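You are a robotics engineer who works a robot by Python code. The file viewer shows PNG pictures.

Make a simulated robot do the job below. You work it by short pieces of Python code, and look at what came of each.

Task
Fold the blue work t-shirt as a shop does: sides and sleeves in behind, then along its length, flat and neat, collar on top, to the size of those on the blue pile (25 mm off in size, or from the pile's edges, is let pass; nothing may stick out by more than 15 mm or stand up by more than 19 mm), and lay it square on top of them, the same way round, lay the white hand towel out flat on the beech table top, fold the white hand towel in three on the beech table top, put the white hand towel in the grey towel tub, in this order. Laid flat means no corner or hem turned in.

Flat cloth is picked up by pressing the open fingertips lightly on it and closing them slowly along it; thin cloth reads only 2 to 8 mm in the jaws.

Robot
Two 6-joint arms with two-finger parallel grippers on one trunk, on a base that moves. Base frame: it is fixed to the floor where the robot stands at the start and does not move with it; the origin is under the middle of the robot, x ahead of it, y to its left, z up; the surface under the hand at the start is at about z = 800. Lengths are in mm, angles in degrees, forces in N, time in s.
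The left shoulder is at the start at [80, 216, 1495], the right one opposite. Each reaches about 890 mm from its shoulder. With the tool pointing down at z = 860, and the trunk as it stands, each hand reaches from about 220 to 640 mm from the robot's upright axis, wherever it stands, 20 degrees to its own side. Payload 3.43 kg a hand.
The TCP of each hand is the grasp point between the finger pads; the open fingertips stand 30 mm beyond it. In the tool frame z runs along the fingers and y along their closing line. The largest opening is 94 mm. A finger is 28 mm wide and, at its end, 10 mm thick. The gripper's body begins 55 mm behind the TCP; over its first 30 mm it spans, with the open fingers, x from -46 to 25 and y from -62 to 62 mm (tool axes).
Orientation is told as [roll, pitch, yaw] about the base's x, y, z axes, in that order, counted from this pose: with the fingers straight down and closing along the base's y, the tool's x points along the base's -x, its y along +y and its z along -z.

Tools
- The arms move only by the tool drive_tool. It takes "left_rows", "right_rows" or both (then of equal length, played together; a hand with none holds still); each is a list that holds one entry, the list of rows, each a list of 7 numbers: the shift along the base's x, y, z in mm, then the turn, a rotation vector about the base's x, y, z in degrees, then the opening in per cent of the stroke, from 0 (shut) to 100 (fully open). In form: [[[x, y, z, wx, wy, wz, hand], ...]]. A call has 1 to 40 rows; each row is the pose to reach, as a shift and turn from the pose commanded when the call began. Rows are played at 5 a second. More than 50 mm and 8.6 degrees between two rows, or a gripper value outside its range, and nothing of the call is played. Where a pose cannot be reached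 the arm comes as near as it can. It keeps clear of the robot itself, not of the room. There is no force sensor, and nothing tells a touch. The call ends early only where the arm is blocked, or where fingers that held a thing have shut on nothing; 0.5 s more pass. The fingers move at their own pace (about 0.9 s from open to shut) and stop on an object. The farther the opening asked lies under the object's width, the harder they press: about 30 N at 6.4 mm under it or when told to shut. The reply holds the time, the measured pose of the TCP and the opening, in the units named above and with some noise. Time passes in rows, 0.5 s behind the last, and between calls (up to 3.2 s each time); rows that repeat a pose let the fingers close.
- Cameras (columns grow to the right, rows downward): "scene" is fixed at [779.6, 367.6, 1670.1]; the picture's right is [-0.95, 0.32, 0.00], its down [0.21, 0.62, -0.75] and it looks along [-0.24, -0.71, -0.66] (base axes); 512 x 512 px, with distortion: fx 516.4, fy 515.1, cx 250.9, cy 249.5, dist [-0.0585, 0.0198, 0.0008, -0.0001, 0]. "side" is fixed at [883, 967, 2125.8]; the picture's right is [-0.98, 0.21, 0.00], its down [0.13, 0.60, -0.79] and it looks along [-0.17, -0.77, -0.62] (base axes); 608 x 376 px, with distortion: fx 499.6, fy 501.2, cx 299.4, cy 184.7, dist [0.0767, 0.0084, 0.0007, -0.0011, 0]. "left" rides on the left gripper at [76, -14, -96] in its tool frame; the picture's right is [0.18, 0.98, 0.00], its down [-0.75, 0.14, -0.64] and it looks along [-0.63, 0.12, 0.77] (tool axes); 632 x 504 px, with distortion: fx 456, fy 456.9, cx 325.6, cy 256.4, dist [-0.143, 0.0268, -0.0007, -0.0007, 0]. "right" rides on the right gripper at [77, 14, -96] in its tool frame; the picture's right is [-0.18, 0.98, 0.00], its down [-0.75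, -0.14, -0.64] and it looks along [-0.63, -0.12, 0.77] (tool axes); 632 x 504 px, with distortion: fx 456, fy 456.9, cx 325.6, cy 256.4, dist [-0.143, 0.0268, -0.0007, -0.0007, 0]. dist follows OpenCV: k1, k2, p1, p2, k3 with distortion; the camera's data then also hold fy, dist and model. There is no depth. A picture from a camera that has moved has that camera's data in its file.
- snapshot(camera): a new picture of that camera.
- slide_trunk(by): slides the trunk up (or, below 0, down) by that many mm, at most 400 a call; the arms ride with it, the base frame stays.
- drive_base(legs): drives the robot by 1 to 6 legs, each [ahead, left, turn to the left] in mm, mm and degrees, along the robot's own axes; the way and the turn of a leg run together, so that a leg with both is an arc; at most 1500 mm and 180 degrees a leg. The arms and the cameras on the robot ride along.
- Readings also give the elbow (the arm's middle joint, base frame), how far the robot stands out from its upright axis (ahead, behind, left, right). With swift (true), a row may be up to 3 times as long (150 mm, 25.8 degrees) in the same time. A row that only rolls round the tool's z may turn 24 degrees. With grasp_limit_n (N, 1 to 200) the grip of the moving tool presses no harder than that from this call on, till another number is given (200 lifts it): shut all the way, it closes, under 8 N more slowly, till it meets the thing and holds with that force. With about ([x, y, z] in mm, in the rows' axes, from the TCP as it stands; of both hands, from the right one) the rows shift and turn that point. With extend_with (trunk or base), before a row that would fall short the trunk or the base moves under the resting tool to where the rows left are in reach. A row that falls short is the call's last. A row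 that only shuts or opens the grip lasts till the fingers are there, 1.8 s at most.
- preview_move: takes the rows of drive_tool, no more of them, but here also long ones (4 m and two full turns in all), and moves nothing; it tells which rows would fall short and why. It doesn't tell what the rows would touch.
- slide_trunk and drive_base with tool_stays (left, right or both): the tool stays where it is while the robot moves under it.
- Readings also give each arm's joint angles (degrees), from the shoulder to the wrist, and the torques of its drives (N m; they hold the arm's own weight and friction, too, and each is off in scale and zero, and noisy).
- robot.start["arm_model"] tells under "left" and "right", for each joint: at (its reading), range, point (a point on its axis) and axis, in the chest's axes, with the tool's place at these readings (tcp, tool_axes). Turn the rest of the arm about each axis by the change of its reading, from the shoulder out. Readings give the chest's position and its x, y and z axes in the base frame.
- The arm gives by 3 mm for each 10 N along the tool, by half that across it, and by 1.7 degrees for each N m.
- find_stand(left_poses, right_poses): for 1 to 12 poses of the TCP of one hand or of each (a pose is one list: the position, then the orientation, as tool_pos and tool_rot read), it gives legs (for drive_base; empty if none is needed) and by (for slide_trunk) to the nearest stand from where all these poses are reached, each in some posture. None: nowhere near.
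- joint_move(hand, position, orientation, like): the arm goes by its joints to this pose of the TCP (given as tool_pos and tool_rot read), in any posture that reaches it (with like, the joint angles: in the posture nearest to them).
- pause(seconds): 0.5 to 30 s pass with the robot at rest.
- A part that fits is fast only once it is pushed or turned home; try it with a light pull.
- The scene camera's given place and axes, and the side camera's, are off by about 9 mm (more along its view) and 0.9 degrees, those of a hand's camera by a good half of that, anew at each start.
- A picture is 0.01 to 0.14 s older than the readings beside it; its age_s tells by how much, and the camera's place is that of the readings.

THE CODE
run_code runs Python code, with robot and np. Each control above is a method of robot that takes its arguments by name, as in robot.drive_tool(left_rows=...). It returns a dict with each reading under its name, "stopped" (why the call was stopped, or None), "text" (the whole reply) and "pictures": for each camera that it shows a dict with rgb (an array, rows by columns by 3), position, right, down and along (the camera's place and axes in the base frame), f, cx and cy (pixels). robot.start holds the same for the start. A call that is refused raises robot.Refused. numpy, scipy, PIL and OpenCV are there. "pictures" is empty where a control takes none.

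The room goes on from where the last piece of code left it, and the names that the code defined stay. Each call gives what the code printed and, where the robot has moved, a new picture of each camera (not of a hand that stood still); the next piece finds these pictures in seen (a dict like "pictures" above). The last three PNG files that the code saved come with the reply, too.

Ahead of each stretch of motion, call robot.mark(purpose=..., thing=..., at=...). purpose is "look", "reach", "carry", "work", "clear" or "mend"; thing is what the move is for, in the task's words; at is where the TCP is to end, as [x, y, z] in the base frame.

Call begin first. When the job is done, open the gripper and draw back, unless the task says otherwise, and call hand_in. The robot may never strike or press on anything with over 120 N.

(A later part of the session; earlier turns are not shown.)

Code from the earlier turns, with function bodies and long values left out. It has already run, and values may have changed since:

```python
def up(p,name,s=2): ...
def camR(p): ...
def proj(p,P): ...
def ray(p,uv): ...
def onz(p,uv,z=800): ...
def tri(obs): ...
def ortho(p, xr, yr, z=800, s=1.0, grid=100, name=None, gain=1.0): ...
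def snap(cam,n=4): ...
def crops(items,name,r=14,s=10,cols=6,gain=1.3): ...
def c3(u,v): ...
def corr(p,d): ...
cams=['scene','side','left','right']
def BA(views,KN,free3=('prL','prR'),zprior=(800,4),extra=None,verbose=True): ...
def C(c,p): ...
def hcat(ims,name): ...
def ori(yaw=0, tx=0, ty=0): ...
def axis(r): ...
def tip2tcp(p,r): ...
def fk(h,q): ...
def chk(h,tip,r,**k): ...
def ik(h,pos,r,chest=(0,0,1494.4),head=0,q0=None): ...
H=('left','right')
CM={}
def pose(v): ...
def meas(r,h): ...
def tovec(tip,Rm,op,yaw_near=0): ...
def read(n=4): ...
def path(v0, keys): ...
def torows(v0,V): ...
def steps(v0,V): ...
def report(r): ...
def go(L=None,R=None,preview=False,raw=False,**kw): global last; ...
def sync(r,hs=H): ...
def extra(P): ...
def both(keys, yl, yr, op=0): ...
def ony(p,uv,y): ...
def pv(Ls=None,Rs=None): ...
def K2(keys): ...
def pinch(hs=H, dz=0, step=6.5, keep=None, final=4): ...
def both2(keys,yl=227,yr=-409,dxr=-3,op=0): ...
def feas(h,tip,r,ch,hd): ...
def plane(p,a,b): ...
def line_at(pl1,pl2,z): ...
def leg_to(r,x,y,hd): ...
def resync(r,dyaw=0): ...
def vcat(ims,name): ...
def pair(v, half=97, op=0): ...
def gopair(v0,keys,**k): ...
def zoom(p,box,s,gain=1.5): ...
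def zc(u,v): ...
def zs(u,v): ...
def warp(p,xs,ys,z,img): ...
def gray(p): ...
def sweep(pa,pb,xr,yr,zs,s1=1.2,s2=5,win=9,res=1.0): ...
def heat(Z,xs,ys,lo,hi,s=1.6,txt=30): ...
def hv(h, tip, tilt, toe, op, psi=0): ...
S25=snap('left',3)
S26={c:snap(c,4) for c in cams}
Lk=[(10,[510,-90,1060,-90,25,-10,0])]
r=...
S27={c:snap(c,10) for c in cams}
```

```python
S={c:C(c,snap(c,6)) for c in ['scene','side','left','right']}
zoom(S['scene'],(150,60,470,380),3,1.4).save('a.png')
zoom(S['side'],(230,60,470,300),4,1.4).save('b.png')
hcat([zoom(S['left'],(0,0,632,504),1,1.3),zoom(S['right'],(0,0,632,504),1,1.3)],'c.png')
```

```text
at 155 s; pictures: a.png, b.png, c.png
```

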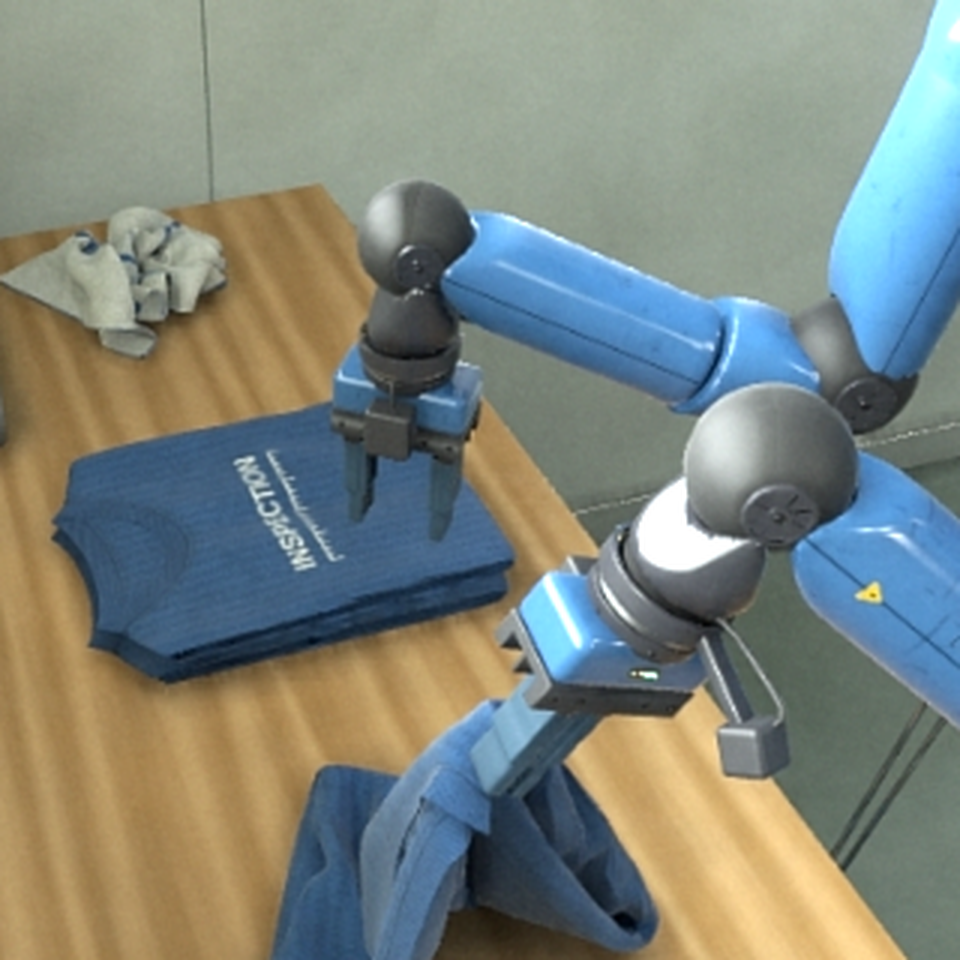

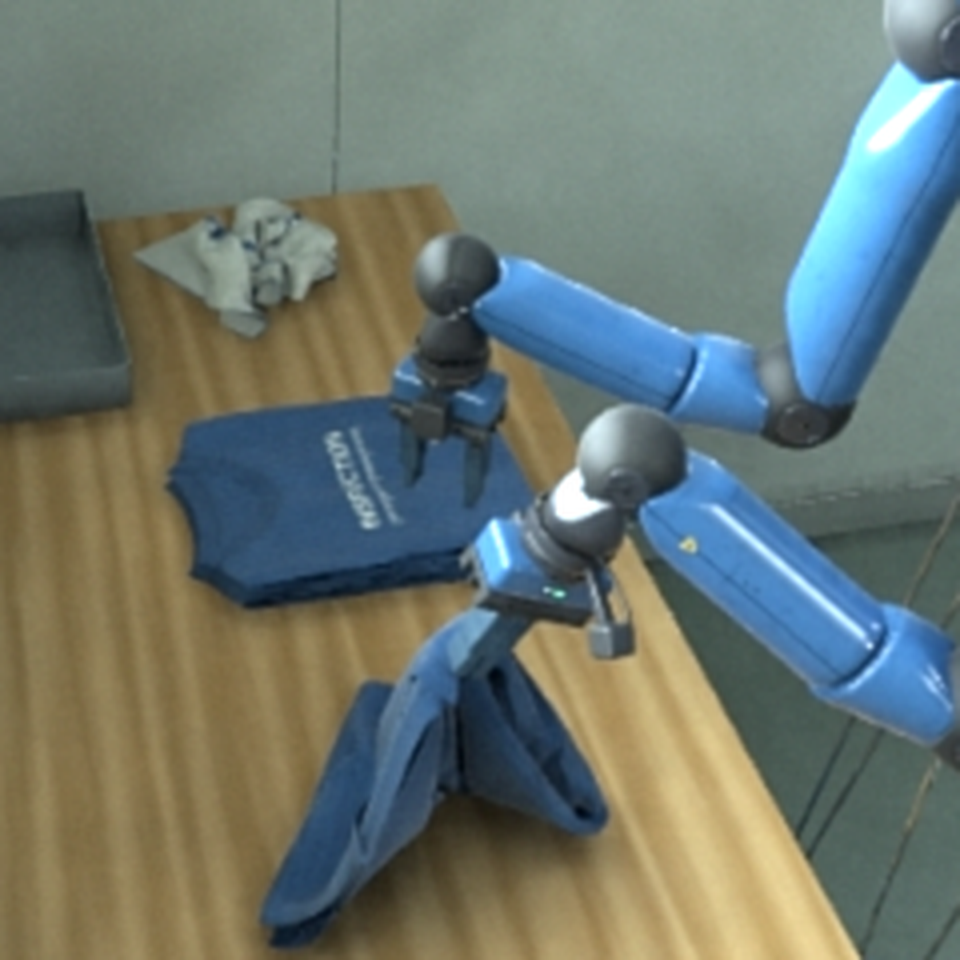

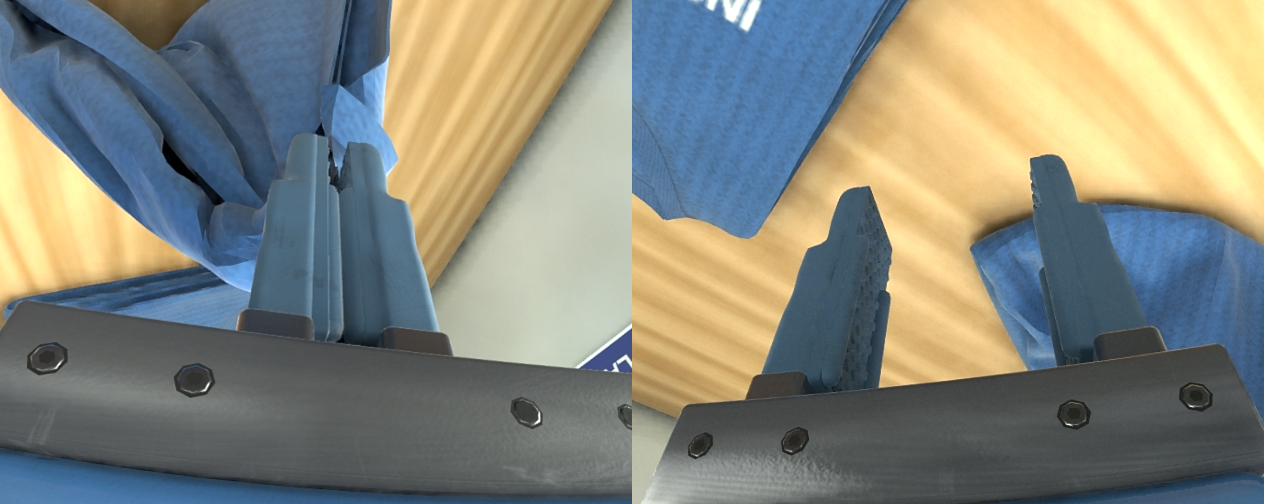

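```python
zoom(S['scene'],(190,260,410,480),5,1.6).save('a.png')
zoom(S['side'],(280,190,400,310),8,1.6).save('b.png')
ortho(S['scene'],(250,800),(-480,200),z=805,s=1.5,name='c.png',gain=1.5)
```

```text
at 155 s; pictures: a.png, b.png, c.png
```

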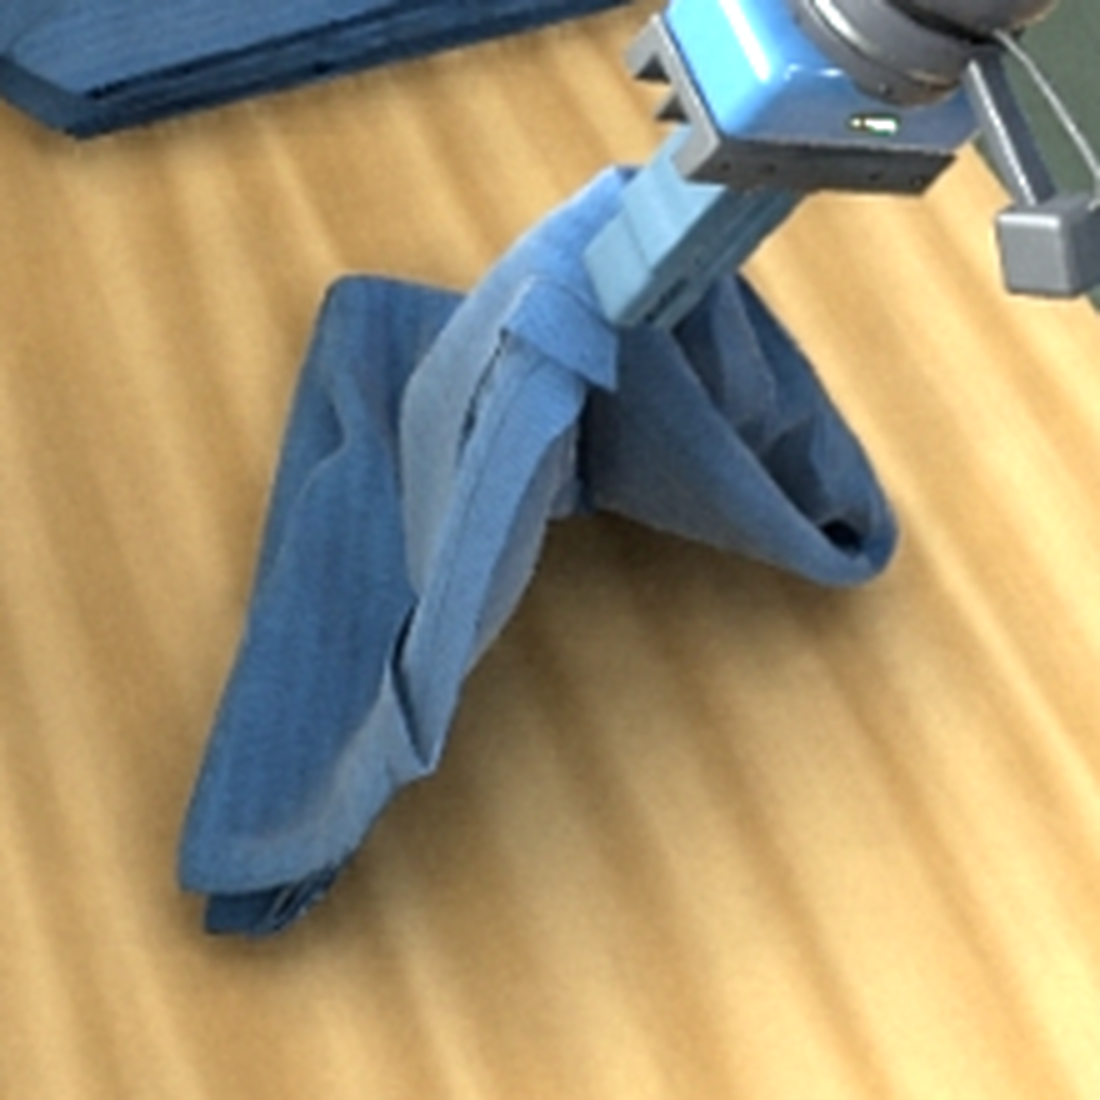

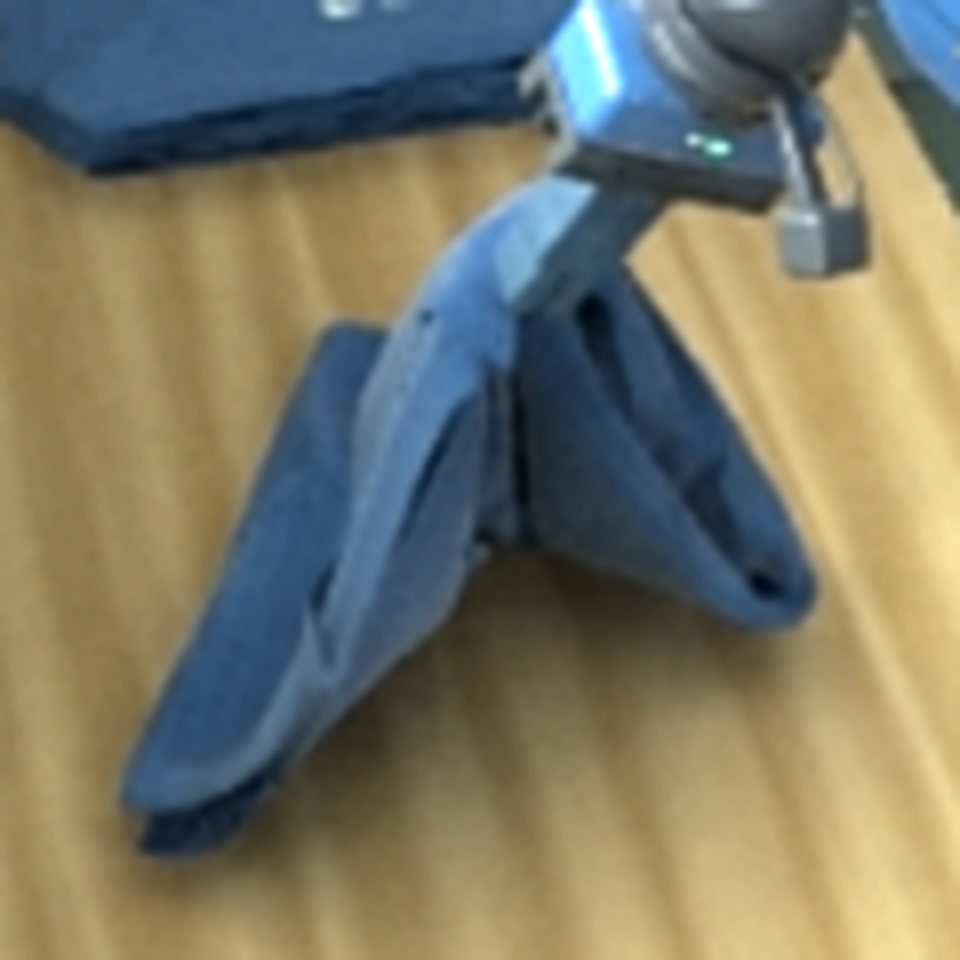

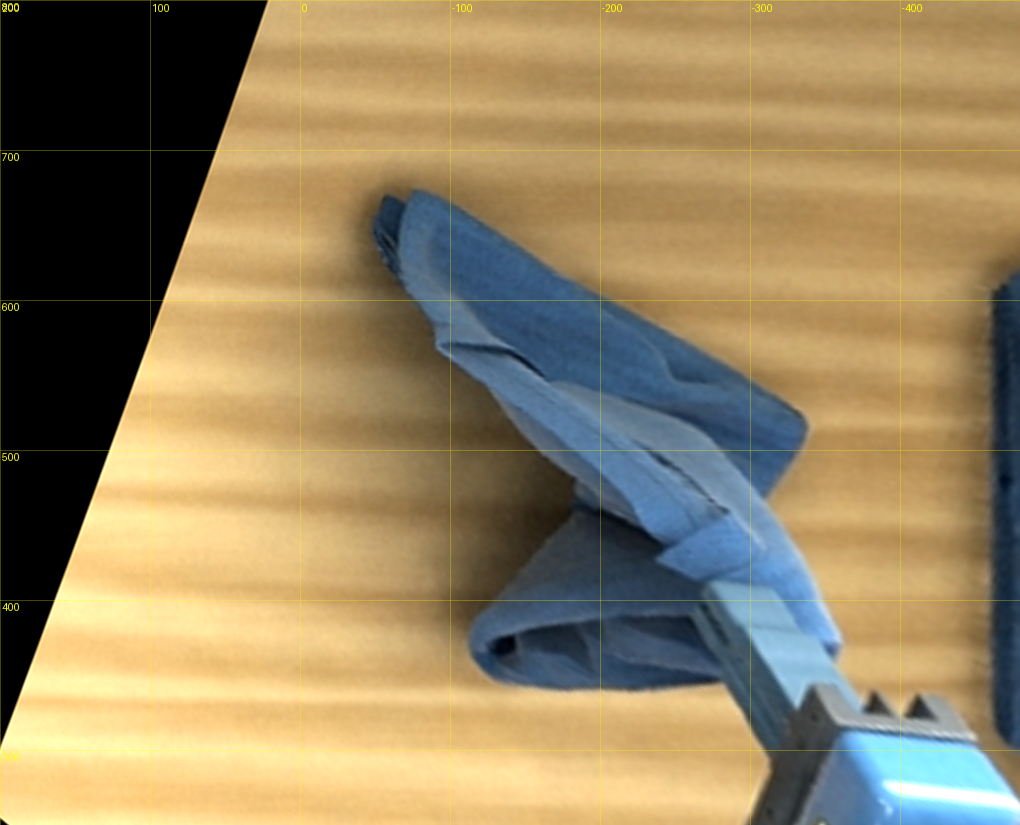

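```python
Lk=[(3,[462,-22,1005,-96,18,-6,0]),(6,[402,58,905,-104,8,-2,0]),(10,[360,112,832,-110,2,0,0])]
Rk=[(4,[440,-390,975,52,2,0,50]),(8,[500,-250,965,60,5,3,50]),(11,[530,-160,945,63,6,4,50])]
r=go(Lk,Rk,preview=True)
if 'every row' in r['text']:
    robot.mark(purpose='mend',thing='blue work t-shirt',at=[360,112,862])
    r=go(Lk,Rk)
    S={c:C(c,snap(c,6)) for c in ['scene','side','left','right']}
    zoom(S['scene'],(190,260,490,510),4,1.6).save('a.png')
    ortho(S['scene'],(250,800),(-480,200),z=805,s=1.5,name='b.png',gain=1.5)
    ortho(S['right'],(400,800),(-350,150),z=808,s=2,name='c.png',gain=1.2,grid=50)
```

```text
rows 11 {'left': array([50.7,  5. ]), 'right': array([45.6,  2.7])}
right hand would fall short: row 2, 3, 4, 5 (row 2: joint 5 at its end (1 is at the shoulder); short by 8.0 mm and 0.0 degrees; another posture of the arm reaches the last pose; with extend_with the robot looks for a place from which the rows are in reach)
at 155 s; pictures: scene, side
```

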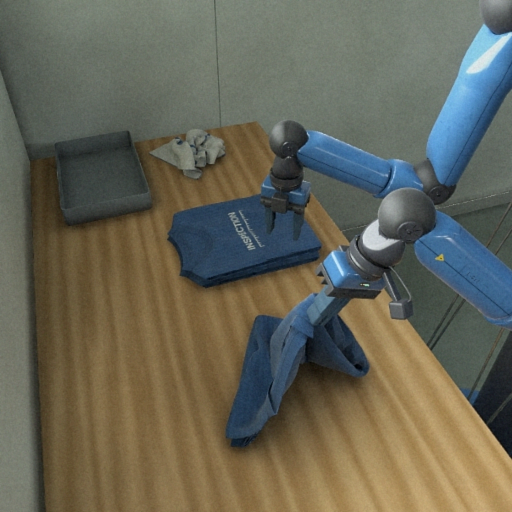

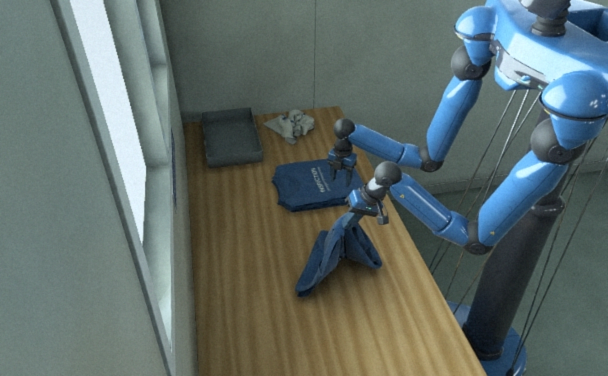

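```python
Rk=[(4,[450,-385,955,52,6,0,50]),(8,[505,-250,950,60,8,3,50]),(11,[530,-160,940,63,6,4,50])]
r=go(Lk,Rk,preview=True)
if 'every row' in r['text']:
    robot.mark(purpose='mend',thing='blue work t-shirt',at=[360,112,862])
    r=go(Lk,Rk)
    S={c:C(c,snap(c,6)) for c in ['scene','side','left','right']}
    zoom(S['scene'],(190,260,490,510),4,1.6).save('a.png')
    ortho(S['scene'],(250,800),(-480,200),z=805,s=1.5,name='b.png',gain=1.5)
    ortho(S['right'],(400,800),(-350,150),z=808,s=2,name='c.png',gain=1.2,grid=50)
```

```text
rows 11 {'left': array([50.7,  5. ]), 'right': array([42.6,  2.6])}
every row is in reach
Traceback (most recent call last):
  File "code62", line 5, in <module>
    r=go(Lk,Rk)
  File "code9", line 49, in go
    r=robot.drive_tool(**args,**kw)
Refused: row 5 steps farther than a row can; nothing moved
at 155 s; pictures: scene, side
```

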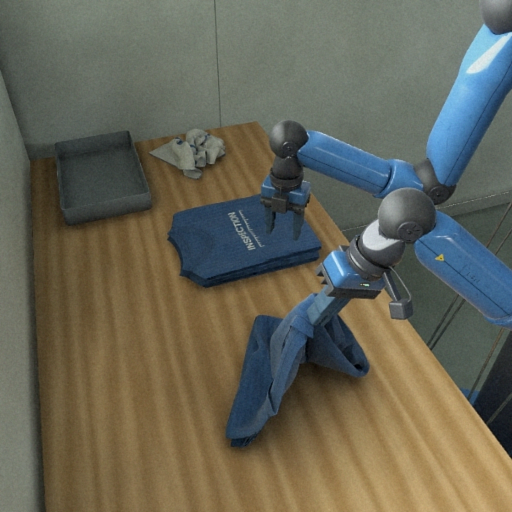

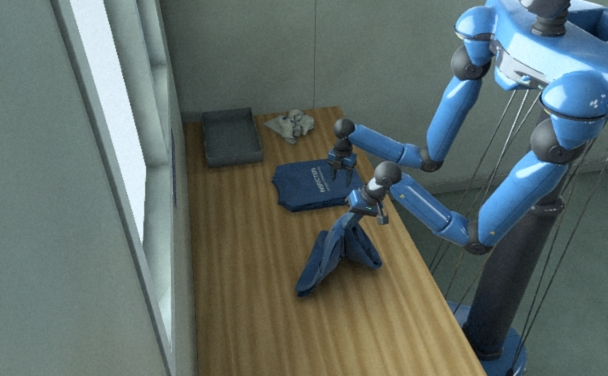

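```python
def do(L=None,R=None,raw=False,mark=None,**kw):
    # check step sizes and reach, then move
    K={'left':L,'right':R}
    for h in H:
        if K[h] is not None:
            V=np.array(K[h],float) if raw else path(CM[h],K[h]); a,b=steps(CM[h],V)
            lim=(149,25.5) if kw.get('swift') else (49.8,8.55)
            if a>lim[0] or b>lim[1]: print('steps too long',h,round(a,1),round(b,1)); return None
    r=go(L,R,preview=True,raw=raw)
    if 'every row' not in r['text']: return None
    if mark: robot.mark(purpose=mark[0],thing=mark[1],at=[float(round(x)) for x in mark[2]])
    return go(L,R,raw=raw,**kw)
def look(cs=('scene','side','left','right'),n=6):
    global S
    S={c:C(c,snap(c,n)) for c in cs}; return S
SH='blue work t-shirt'
Lk=[(4,[462,-22,1005,-96,18,-6,0]),(7,[406,54,910,-104,8,-2,0]),(11,[360,112,832,-110,2,0,0])]
r=do(Lk,Rk,mark=('mend',SH,[360,112,862]))
if r:
    look()
    zoom(S['scene'],(190,260,490,510),4,1.6).save('a.png')
    ortho(S['scene'],(250,800),(-480,200),z=805,s=1.5,name='b.png',gain=1.5)
    ortho(S['right'],(400,800),(-350,150),z=808,s=2,name='c.png',gain=1.2,grid=50)
```

```text
rows 11 {'left': array([48.3,  5.1]), 'right': array([42.6,  2.6])}
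every row is in reach
t 158.1 stopped None chest [-1.9, -91.9, 1448.7] base [-2.6, -91.8, 0.1]
left is [ 360.   111.6  832.1 -110.     2.    -0.2    4.4] err [ 0.  -0.4  0.1 -0.  -0.  -0.2] 
   q [-2.6, -12.8, 0.0, 105.8, 0.1, -91.1, -107.6] tq [-2.01, 6.75, 1.02, 6.98, -0.18, -0.1, 0.12]
right is [ 530.2 -160.9  939.7   62.7    6.     3.8   50.8] err [ 0.2 -0.9 -0.3 -0.3 -0.  -0.2] 
   q [-16.9, 15.7, 0.0, 92.4, 1.9, -101.2, -45.2] tq [-0.09, 17.54, 0.09, 5.86, 0.15, 0.16, -0.14]
at 158 s; pictures: scene, right, left, side, a.png, b.png, c.png
```

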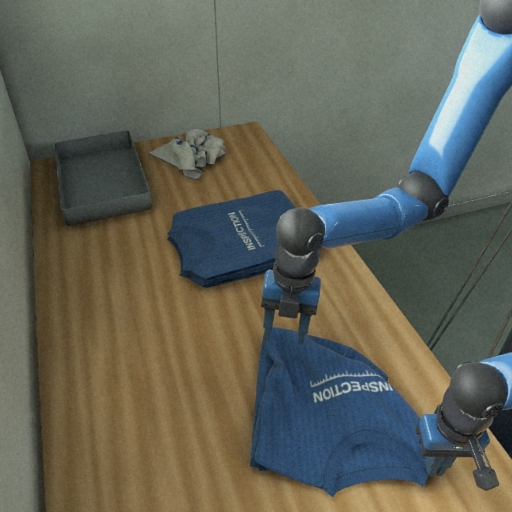

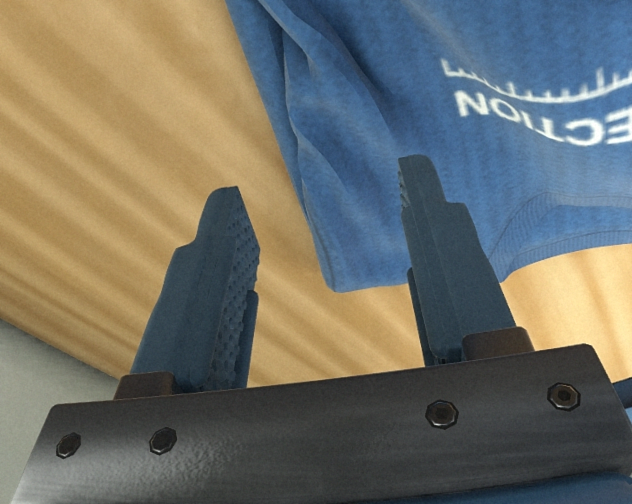

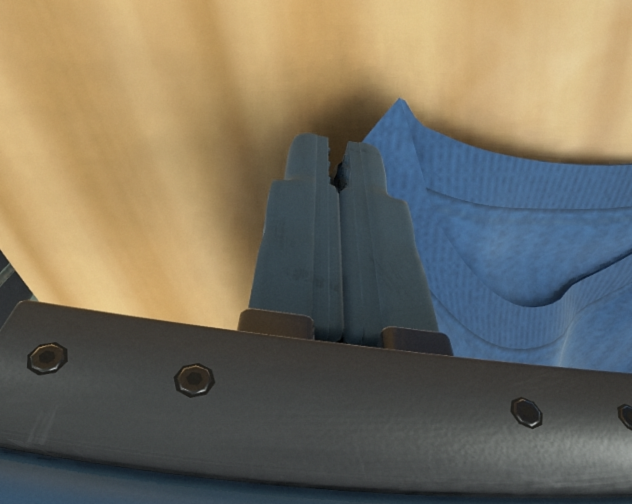

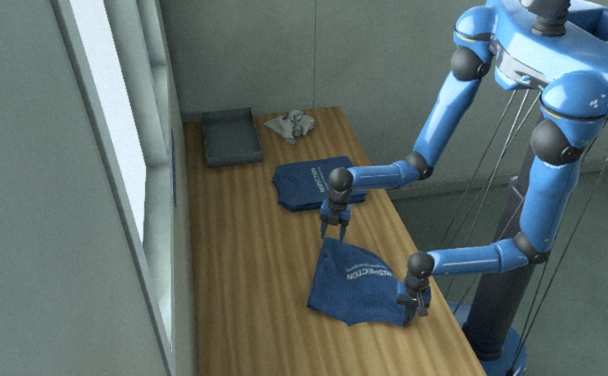

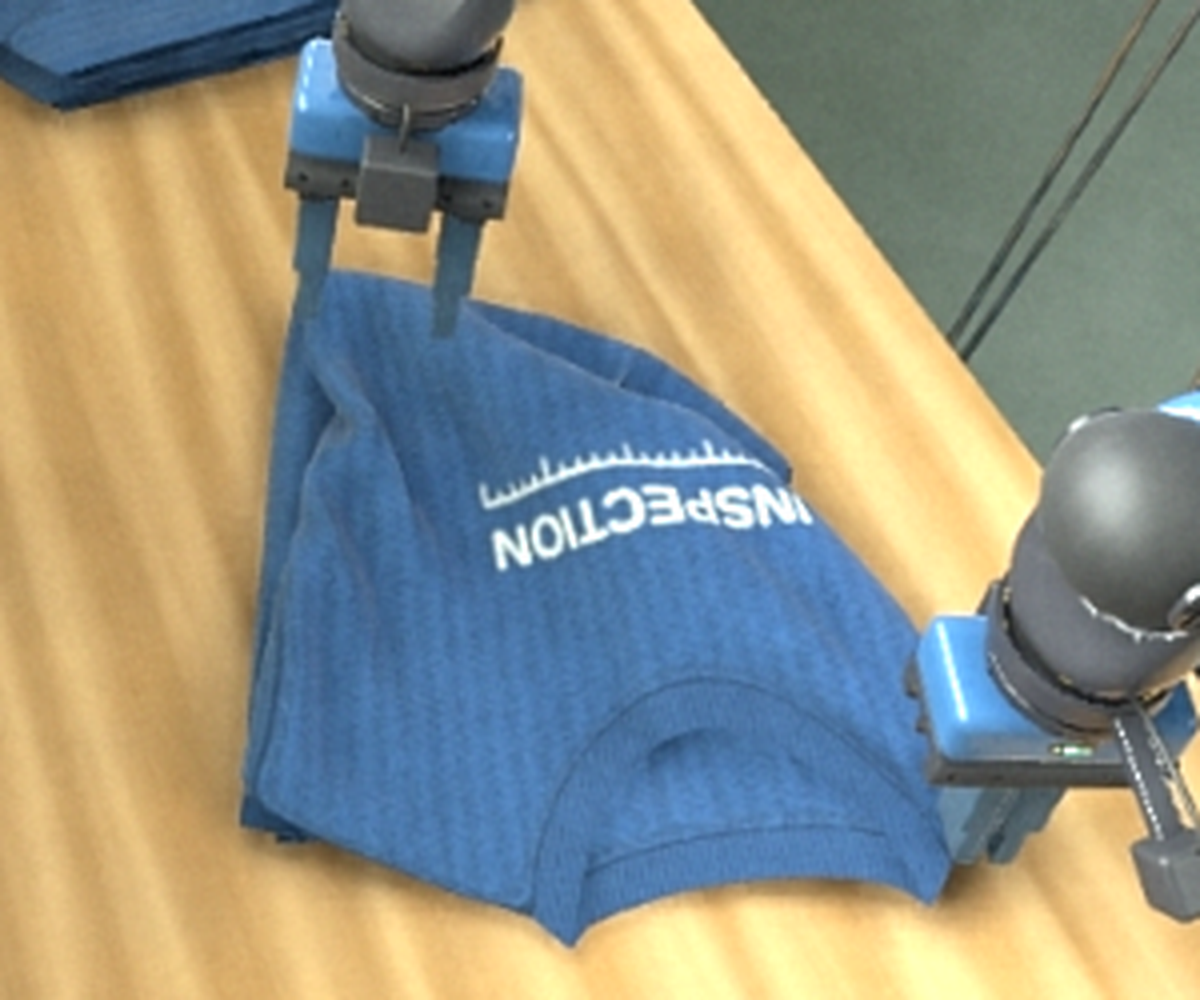

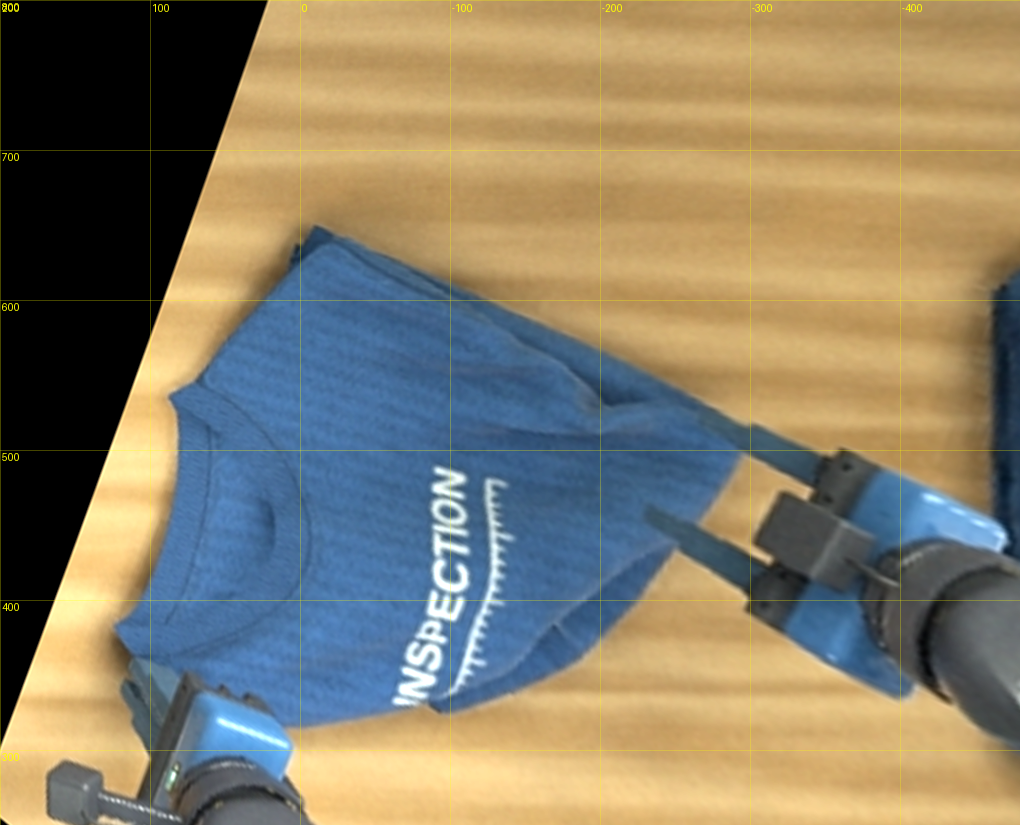

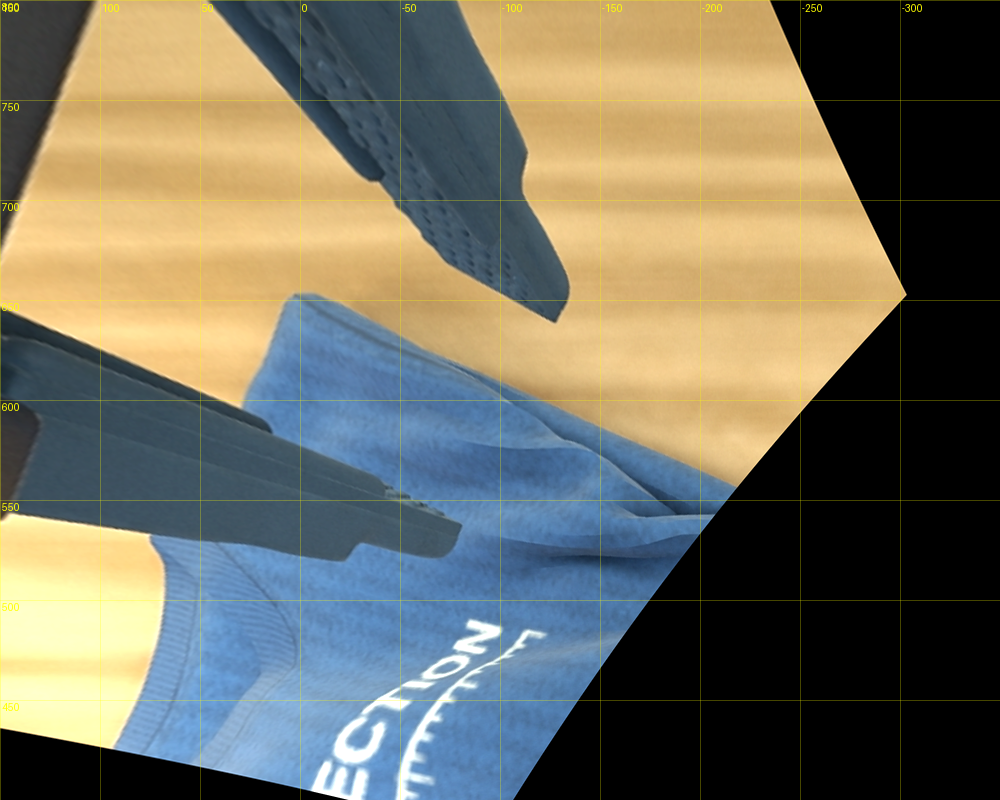

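```python
Lk=[(2,[360,112,813,-110,2,0,0]),(5,[358,114,814,-110,2,0,30]),(8,[385,120,880,-111,2,0,38]),(14,[548,82,872,-115,0,0,38])]
r=do(Lk,None,mark=('mend',SH,[548,82,902]))
if r:
    look(('scene','left'))
    ortho(S['scene'],(250,750),(-350,200),z=806,s=1.8,name='a.png',gain=1.5)
    ortho(S['left'],(420,720),(-120,180),z=805,s=3.2,name='b.png',gain=1.2,grid=20)
```

```text
rows 14 {'left': array([38.9,  1. ])}
every row is in reach
t 162.0 stopped None chest [-2.0, -91.8, 1448.7] base [-2.6, -91.8, 0.1]
left is [ 547.9   81.7  872.  -114.9    0.2    0.2   37.9] err [-0.1 -0.3  0.   0.1  0.2  0.2] 
   q [-5.4, 18.9, 0.0, 75.9, -0.2, -94.6, -109.7] tq [-1.76, 18.21, 1.08, 6.96, 0.04, 0.01, 0.14]
right is [ 530.3 -160.4  939.8   62.7    6.     3.9   50.8] err [ 0.3 -0.4 -0.2 -0.3  0.  -0.1] 
   q [-16.9, 15.7, 0.0, 92.4, 2.0, -101.1, -45.2] tq [-1.07, 17.31, 0.57, 5.74, 0.05, 0.01, -0.05]
at 162 s; pictures: scene, left, side, a.png, b.png
```

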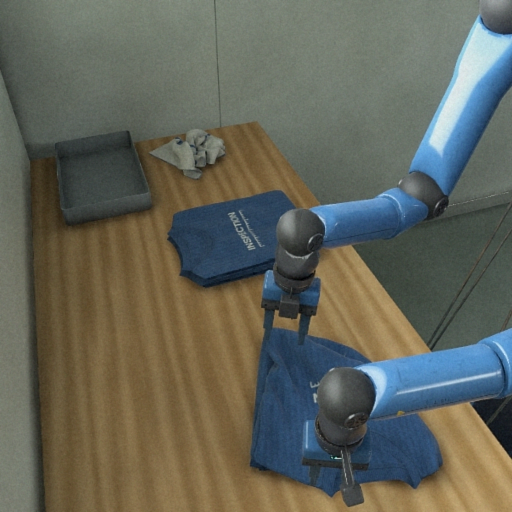

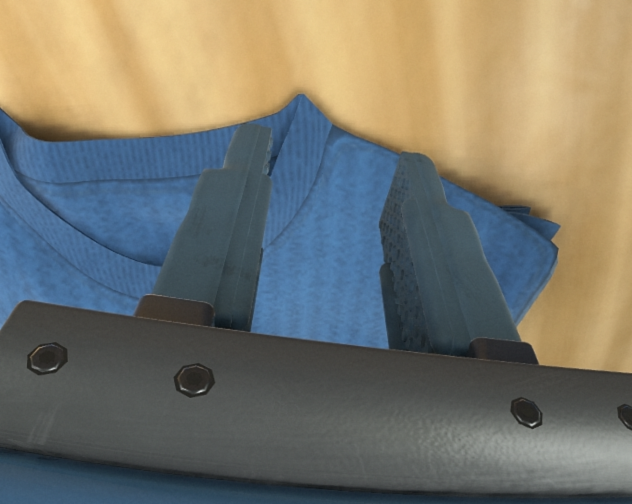

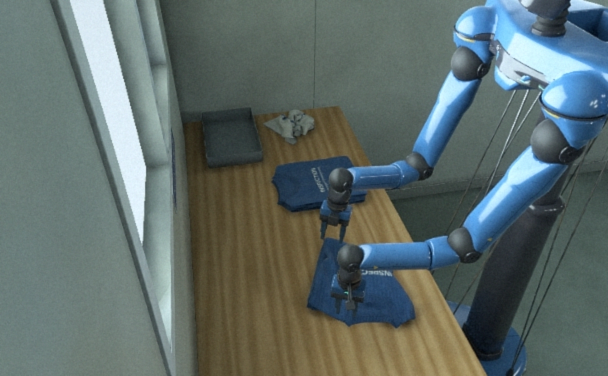

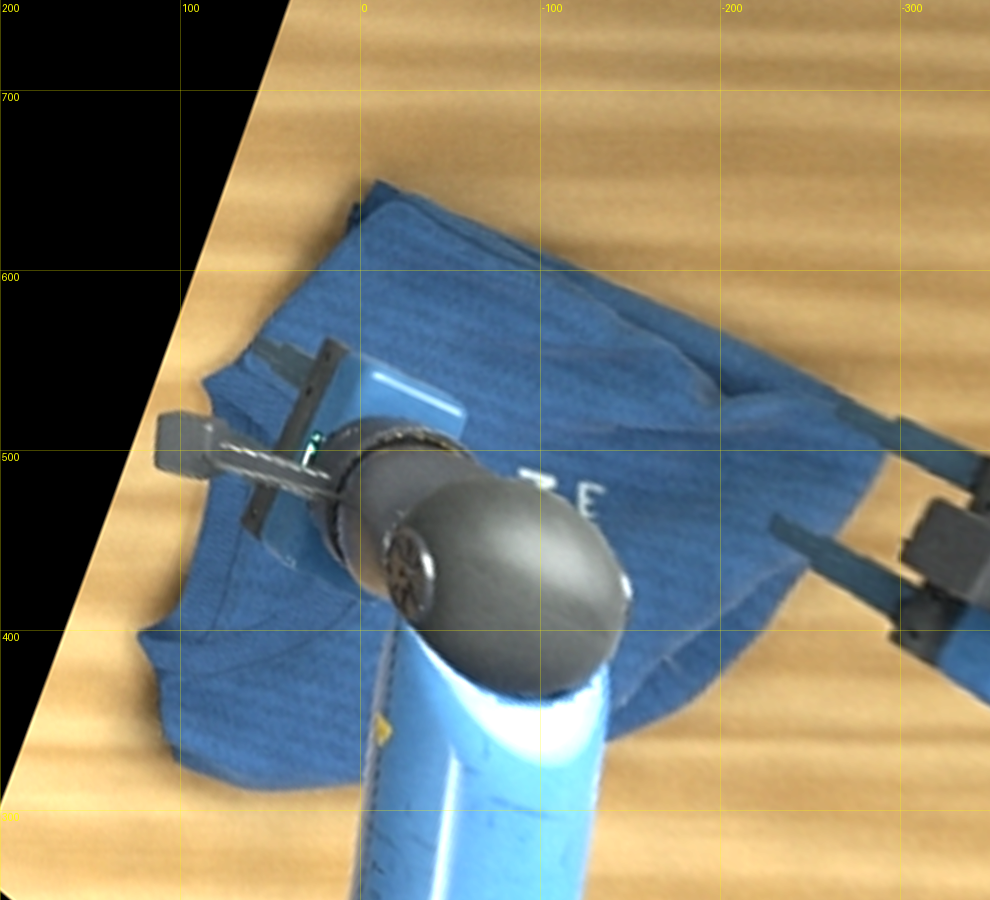

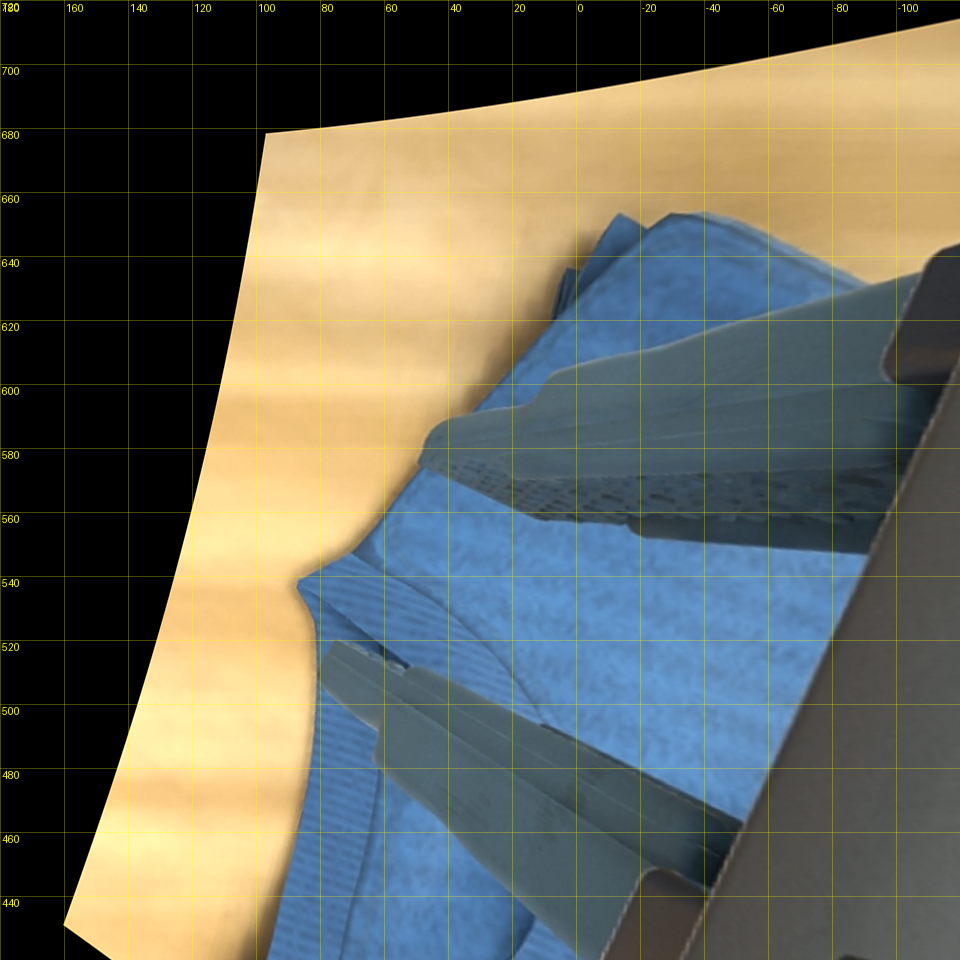

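```python
r=do([(4,[544,70,808,-115,0,0,38]),(6,[544,70,800,-115,0,0,38])],None,mark=('mend',SH,[544,70,830]))
r=pinch(['left'])
if r['left_grip_width']>1.5:
    r=do([(2,[549,82,815,-115,0,0,0]),(6,[563,124,812,-115,0,0,0]),(7,[564,126,806,-115,0,0,0])],None,mark=('mend',SH,[564,126,836]))
look(('scene','left'))
ortho(S['scene'],(250,750),(-350,200),z=806,s=1.8,name='a.png',gain=1.5)
ortho(S['left'],(420,720),(-80,220),z=805,s=3.2,name='b.png',gain=1.2,grid=20)
```

```text
rows 6 {'left': array([22.1,  0. ])}
every row is in reach
t 163.5 stopped None chest [-2.8, -92.1, 1448.9] base [-2.6, -91.8, 0.1]
left is [ 544.3   69.3  802.7 -114.9    0.3    0.2   37.7] err [ 0.3 -0.7  2.7  0.1  0.3  0.2] 
   q [-6.9, 20.4, 0.0, 60.9, -0.2, -81.1, -108.1] tq [-1.69, 15.82, 1.17, 4.69, 0.08, -0.09, 0.07]
right is [ 529.6 -160.3  940.3   62.7    6.1    4.    50.8] err [-0.4 -0.3  0.3 -0.3  0.1 -0. ] 
   q [-16.9, 15.6, 0.0, 92.5, 2.0, -101.1, -45.2] tq [-0.65, 17.86, 0.34, 5.34, 0.06, 0.15, -0.09]
t 166.9 stopped None chest [-2.6, -92.0, 1448.7] base [-2.6, -91.8, 0.1]
left is [ 544.4   69.3  802.6 -115.     0.1   -0.3    3.2] err [ 0.4 -0.7  2.6  0.   0.1 -0.3] 
   q [-6.7, 20.5, 0.0, 60.8, 0.2, -81.1, -108.5] tq [-1.74, 15.38, 1.2, 4.96, -0.07, -0.04, 0.1]
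right is [ 529.7 -160.2  940.2   62.7    6.1    4.    50.8] err [-0.3 -0.2  0.2 -0.3  0.1 -0. ] 
   q [-16.9, 15.6, 0.0, 92.5, 2.0, -101.2, -45.2] tq [-0.56, 18.09, 0.31, 5.55, 0.02, 0.04, -0.11]
rows 7 {'left': array([13.7,  0. ])}
every row is in reach
t 168.8 stopped None chest [-1.8, -91.9, 1448.7] base [-2.6, -91.8, 0.1]
left is [ 564.1  125.7  805.9 -115.     0.1    0.2    3.2] err [ 0.1 -0.3 -0.1  0.   0.1  0.2] 
   q [0.0, 23.7, 0.0, 56.5, -0.2, -80.1, -115.1] tq [-1.08, 19.39, 1.17, 6.29, -0.12, 0.07, 0.07]
right is [ 530.1 -160.3  939.9   62.7    6.     3.9   50.8] err [ 0.1 -0.3 -0.1 -0.3  0.  -0.1] 
   q [-16.9, 15.6, 0.0, 92.5, 2.0, -101.2, -45.2] tq [-0.51, 17.87, 0.19, 5.46, 0.05, 0.09, -0.07]
at 169 s; pictures: scene, left, side, a.png, b.png
```

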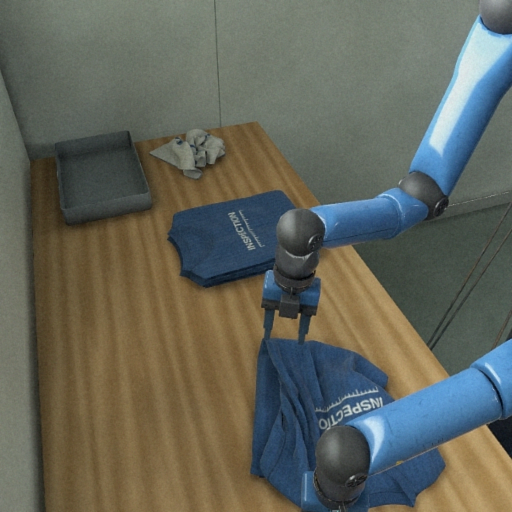

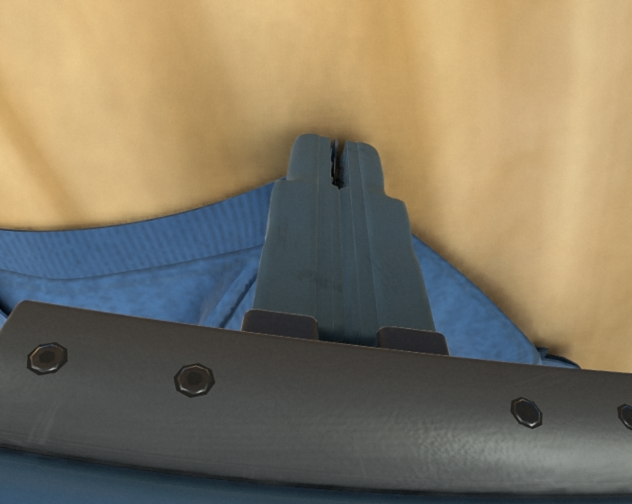

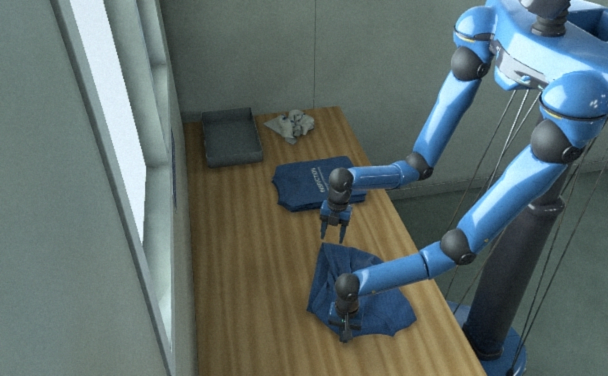

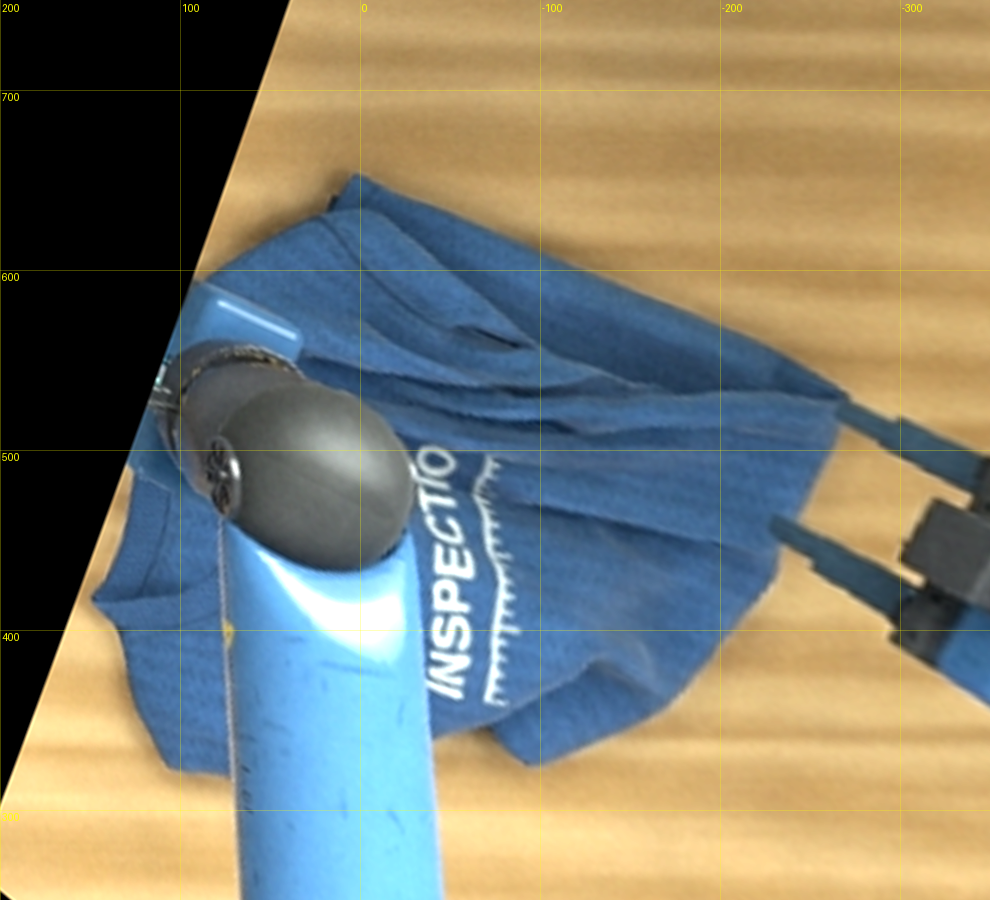

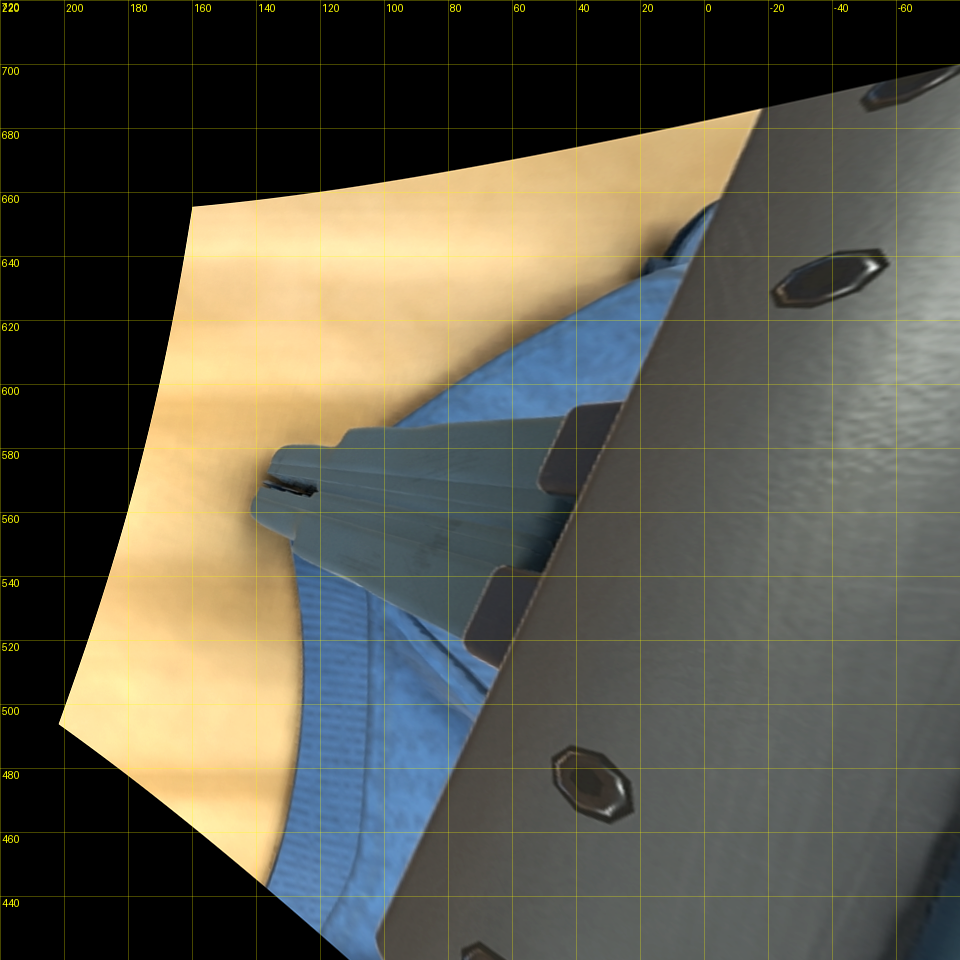

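```python
r=do([(3,[564,126,807,-115,0,0,32]),(5,[572,118,838,-118,0,0,40]),(7,[580,104,852,-122,0,0,46])],None,mark=('mend',SH,[580,104,882]))
look(('scene','left'))
ortho(S['left'],(460,700),(-40,200),z=804,s=4,name='b.png',gain=1.2,grid=20)
```

```text
rows 7 {'left': array([19.2,  2.4])}
every row is in reach
t 171.4 stopped None chest [-1.7, -92.0, 1448.7] base [-2.6, -91.8, 0.1]
left is [ 579.8  103.2  852.2 -121.9    0.2    0.3   46.2] err [-0.2 -0.8  0.2  0.1  0.2  0.3] 
   q [-2.6, 24.8, 0.0, 63.2, -0.3, -87.8, -119.4] tq [-1.87, 18.79, 1.13, 6.82, 0.07, -0.14, 0.15]
right is [ 530.2 -160.3  939.8   62.7    6.     3.9   50.8] err [ 0.2 -0.3 -0.2 -0.3  0.  -0.1] 
   q [-16.9, 15.6, 0.0, 92.5, 2.0, -101.2, -45.2] tq [-0.78, 18.1, 0.27, 5.73, 0.08, 0.04, -0.12]
at 171 s; pictures: scene, left, side, b.png
```

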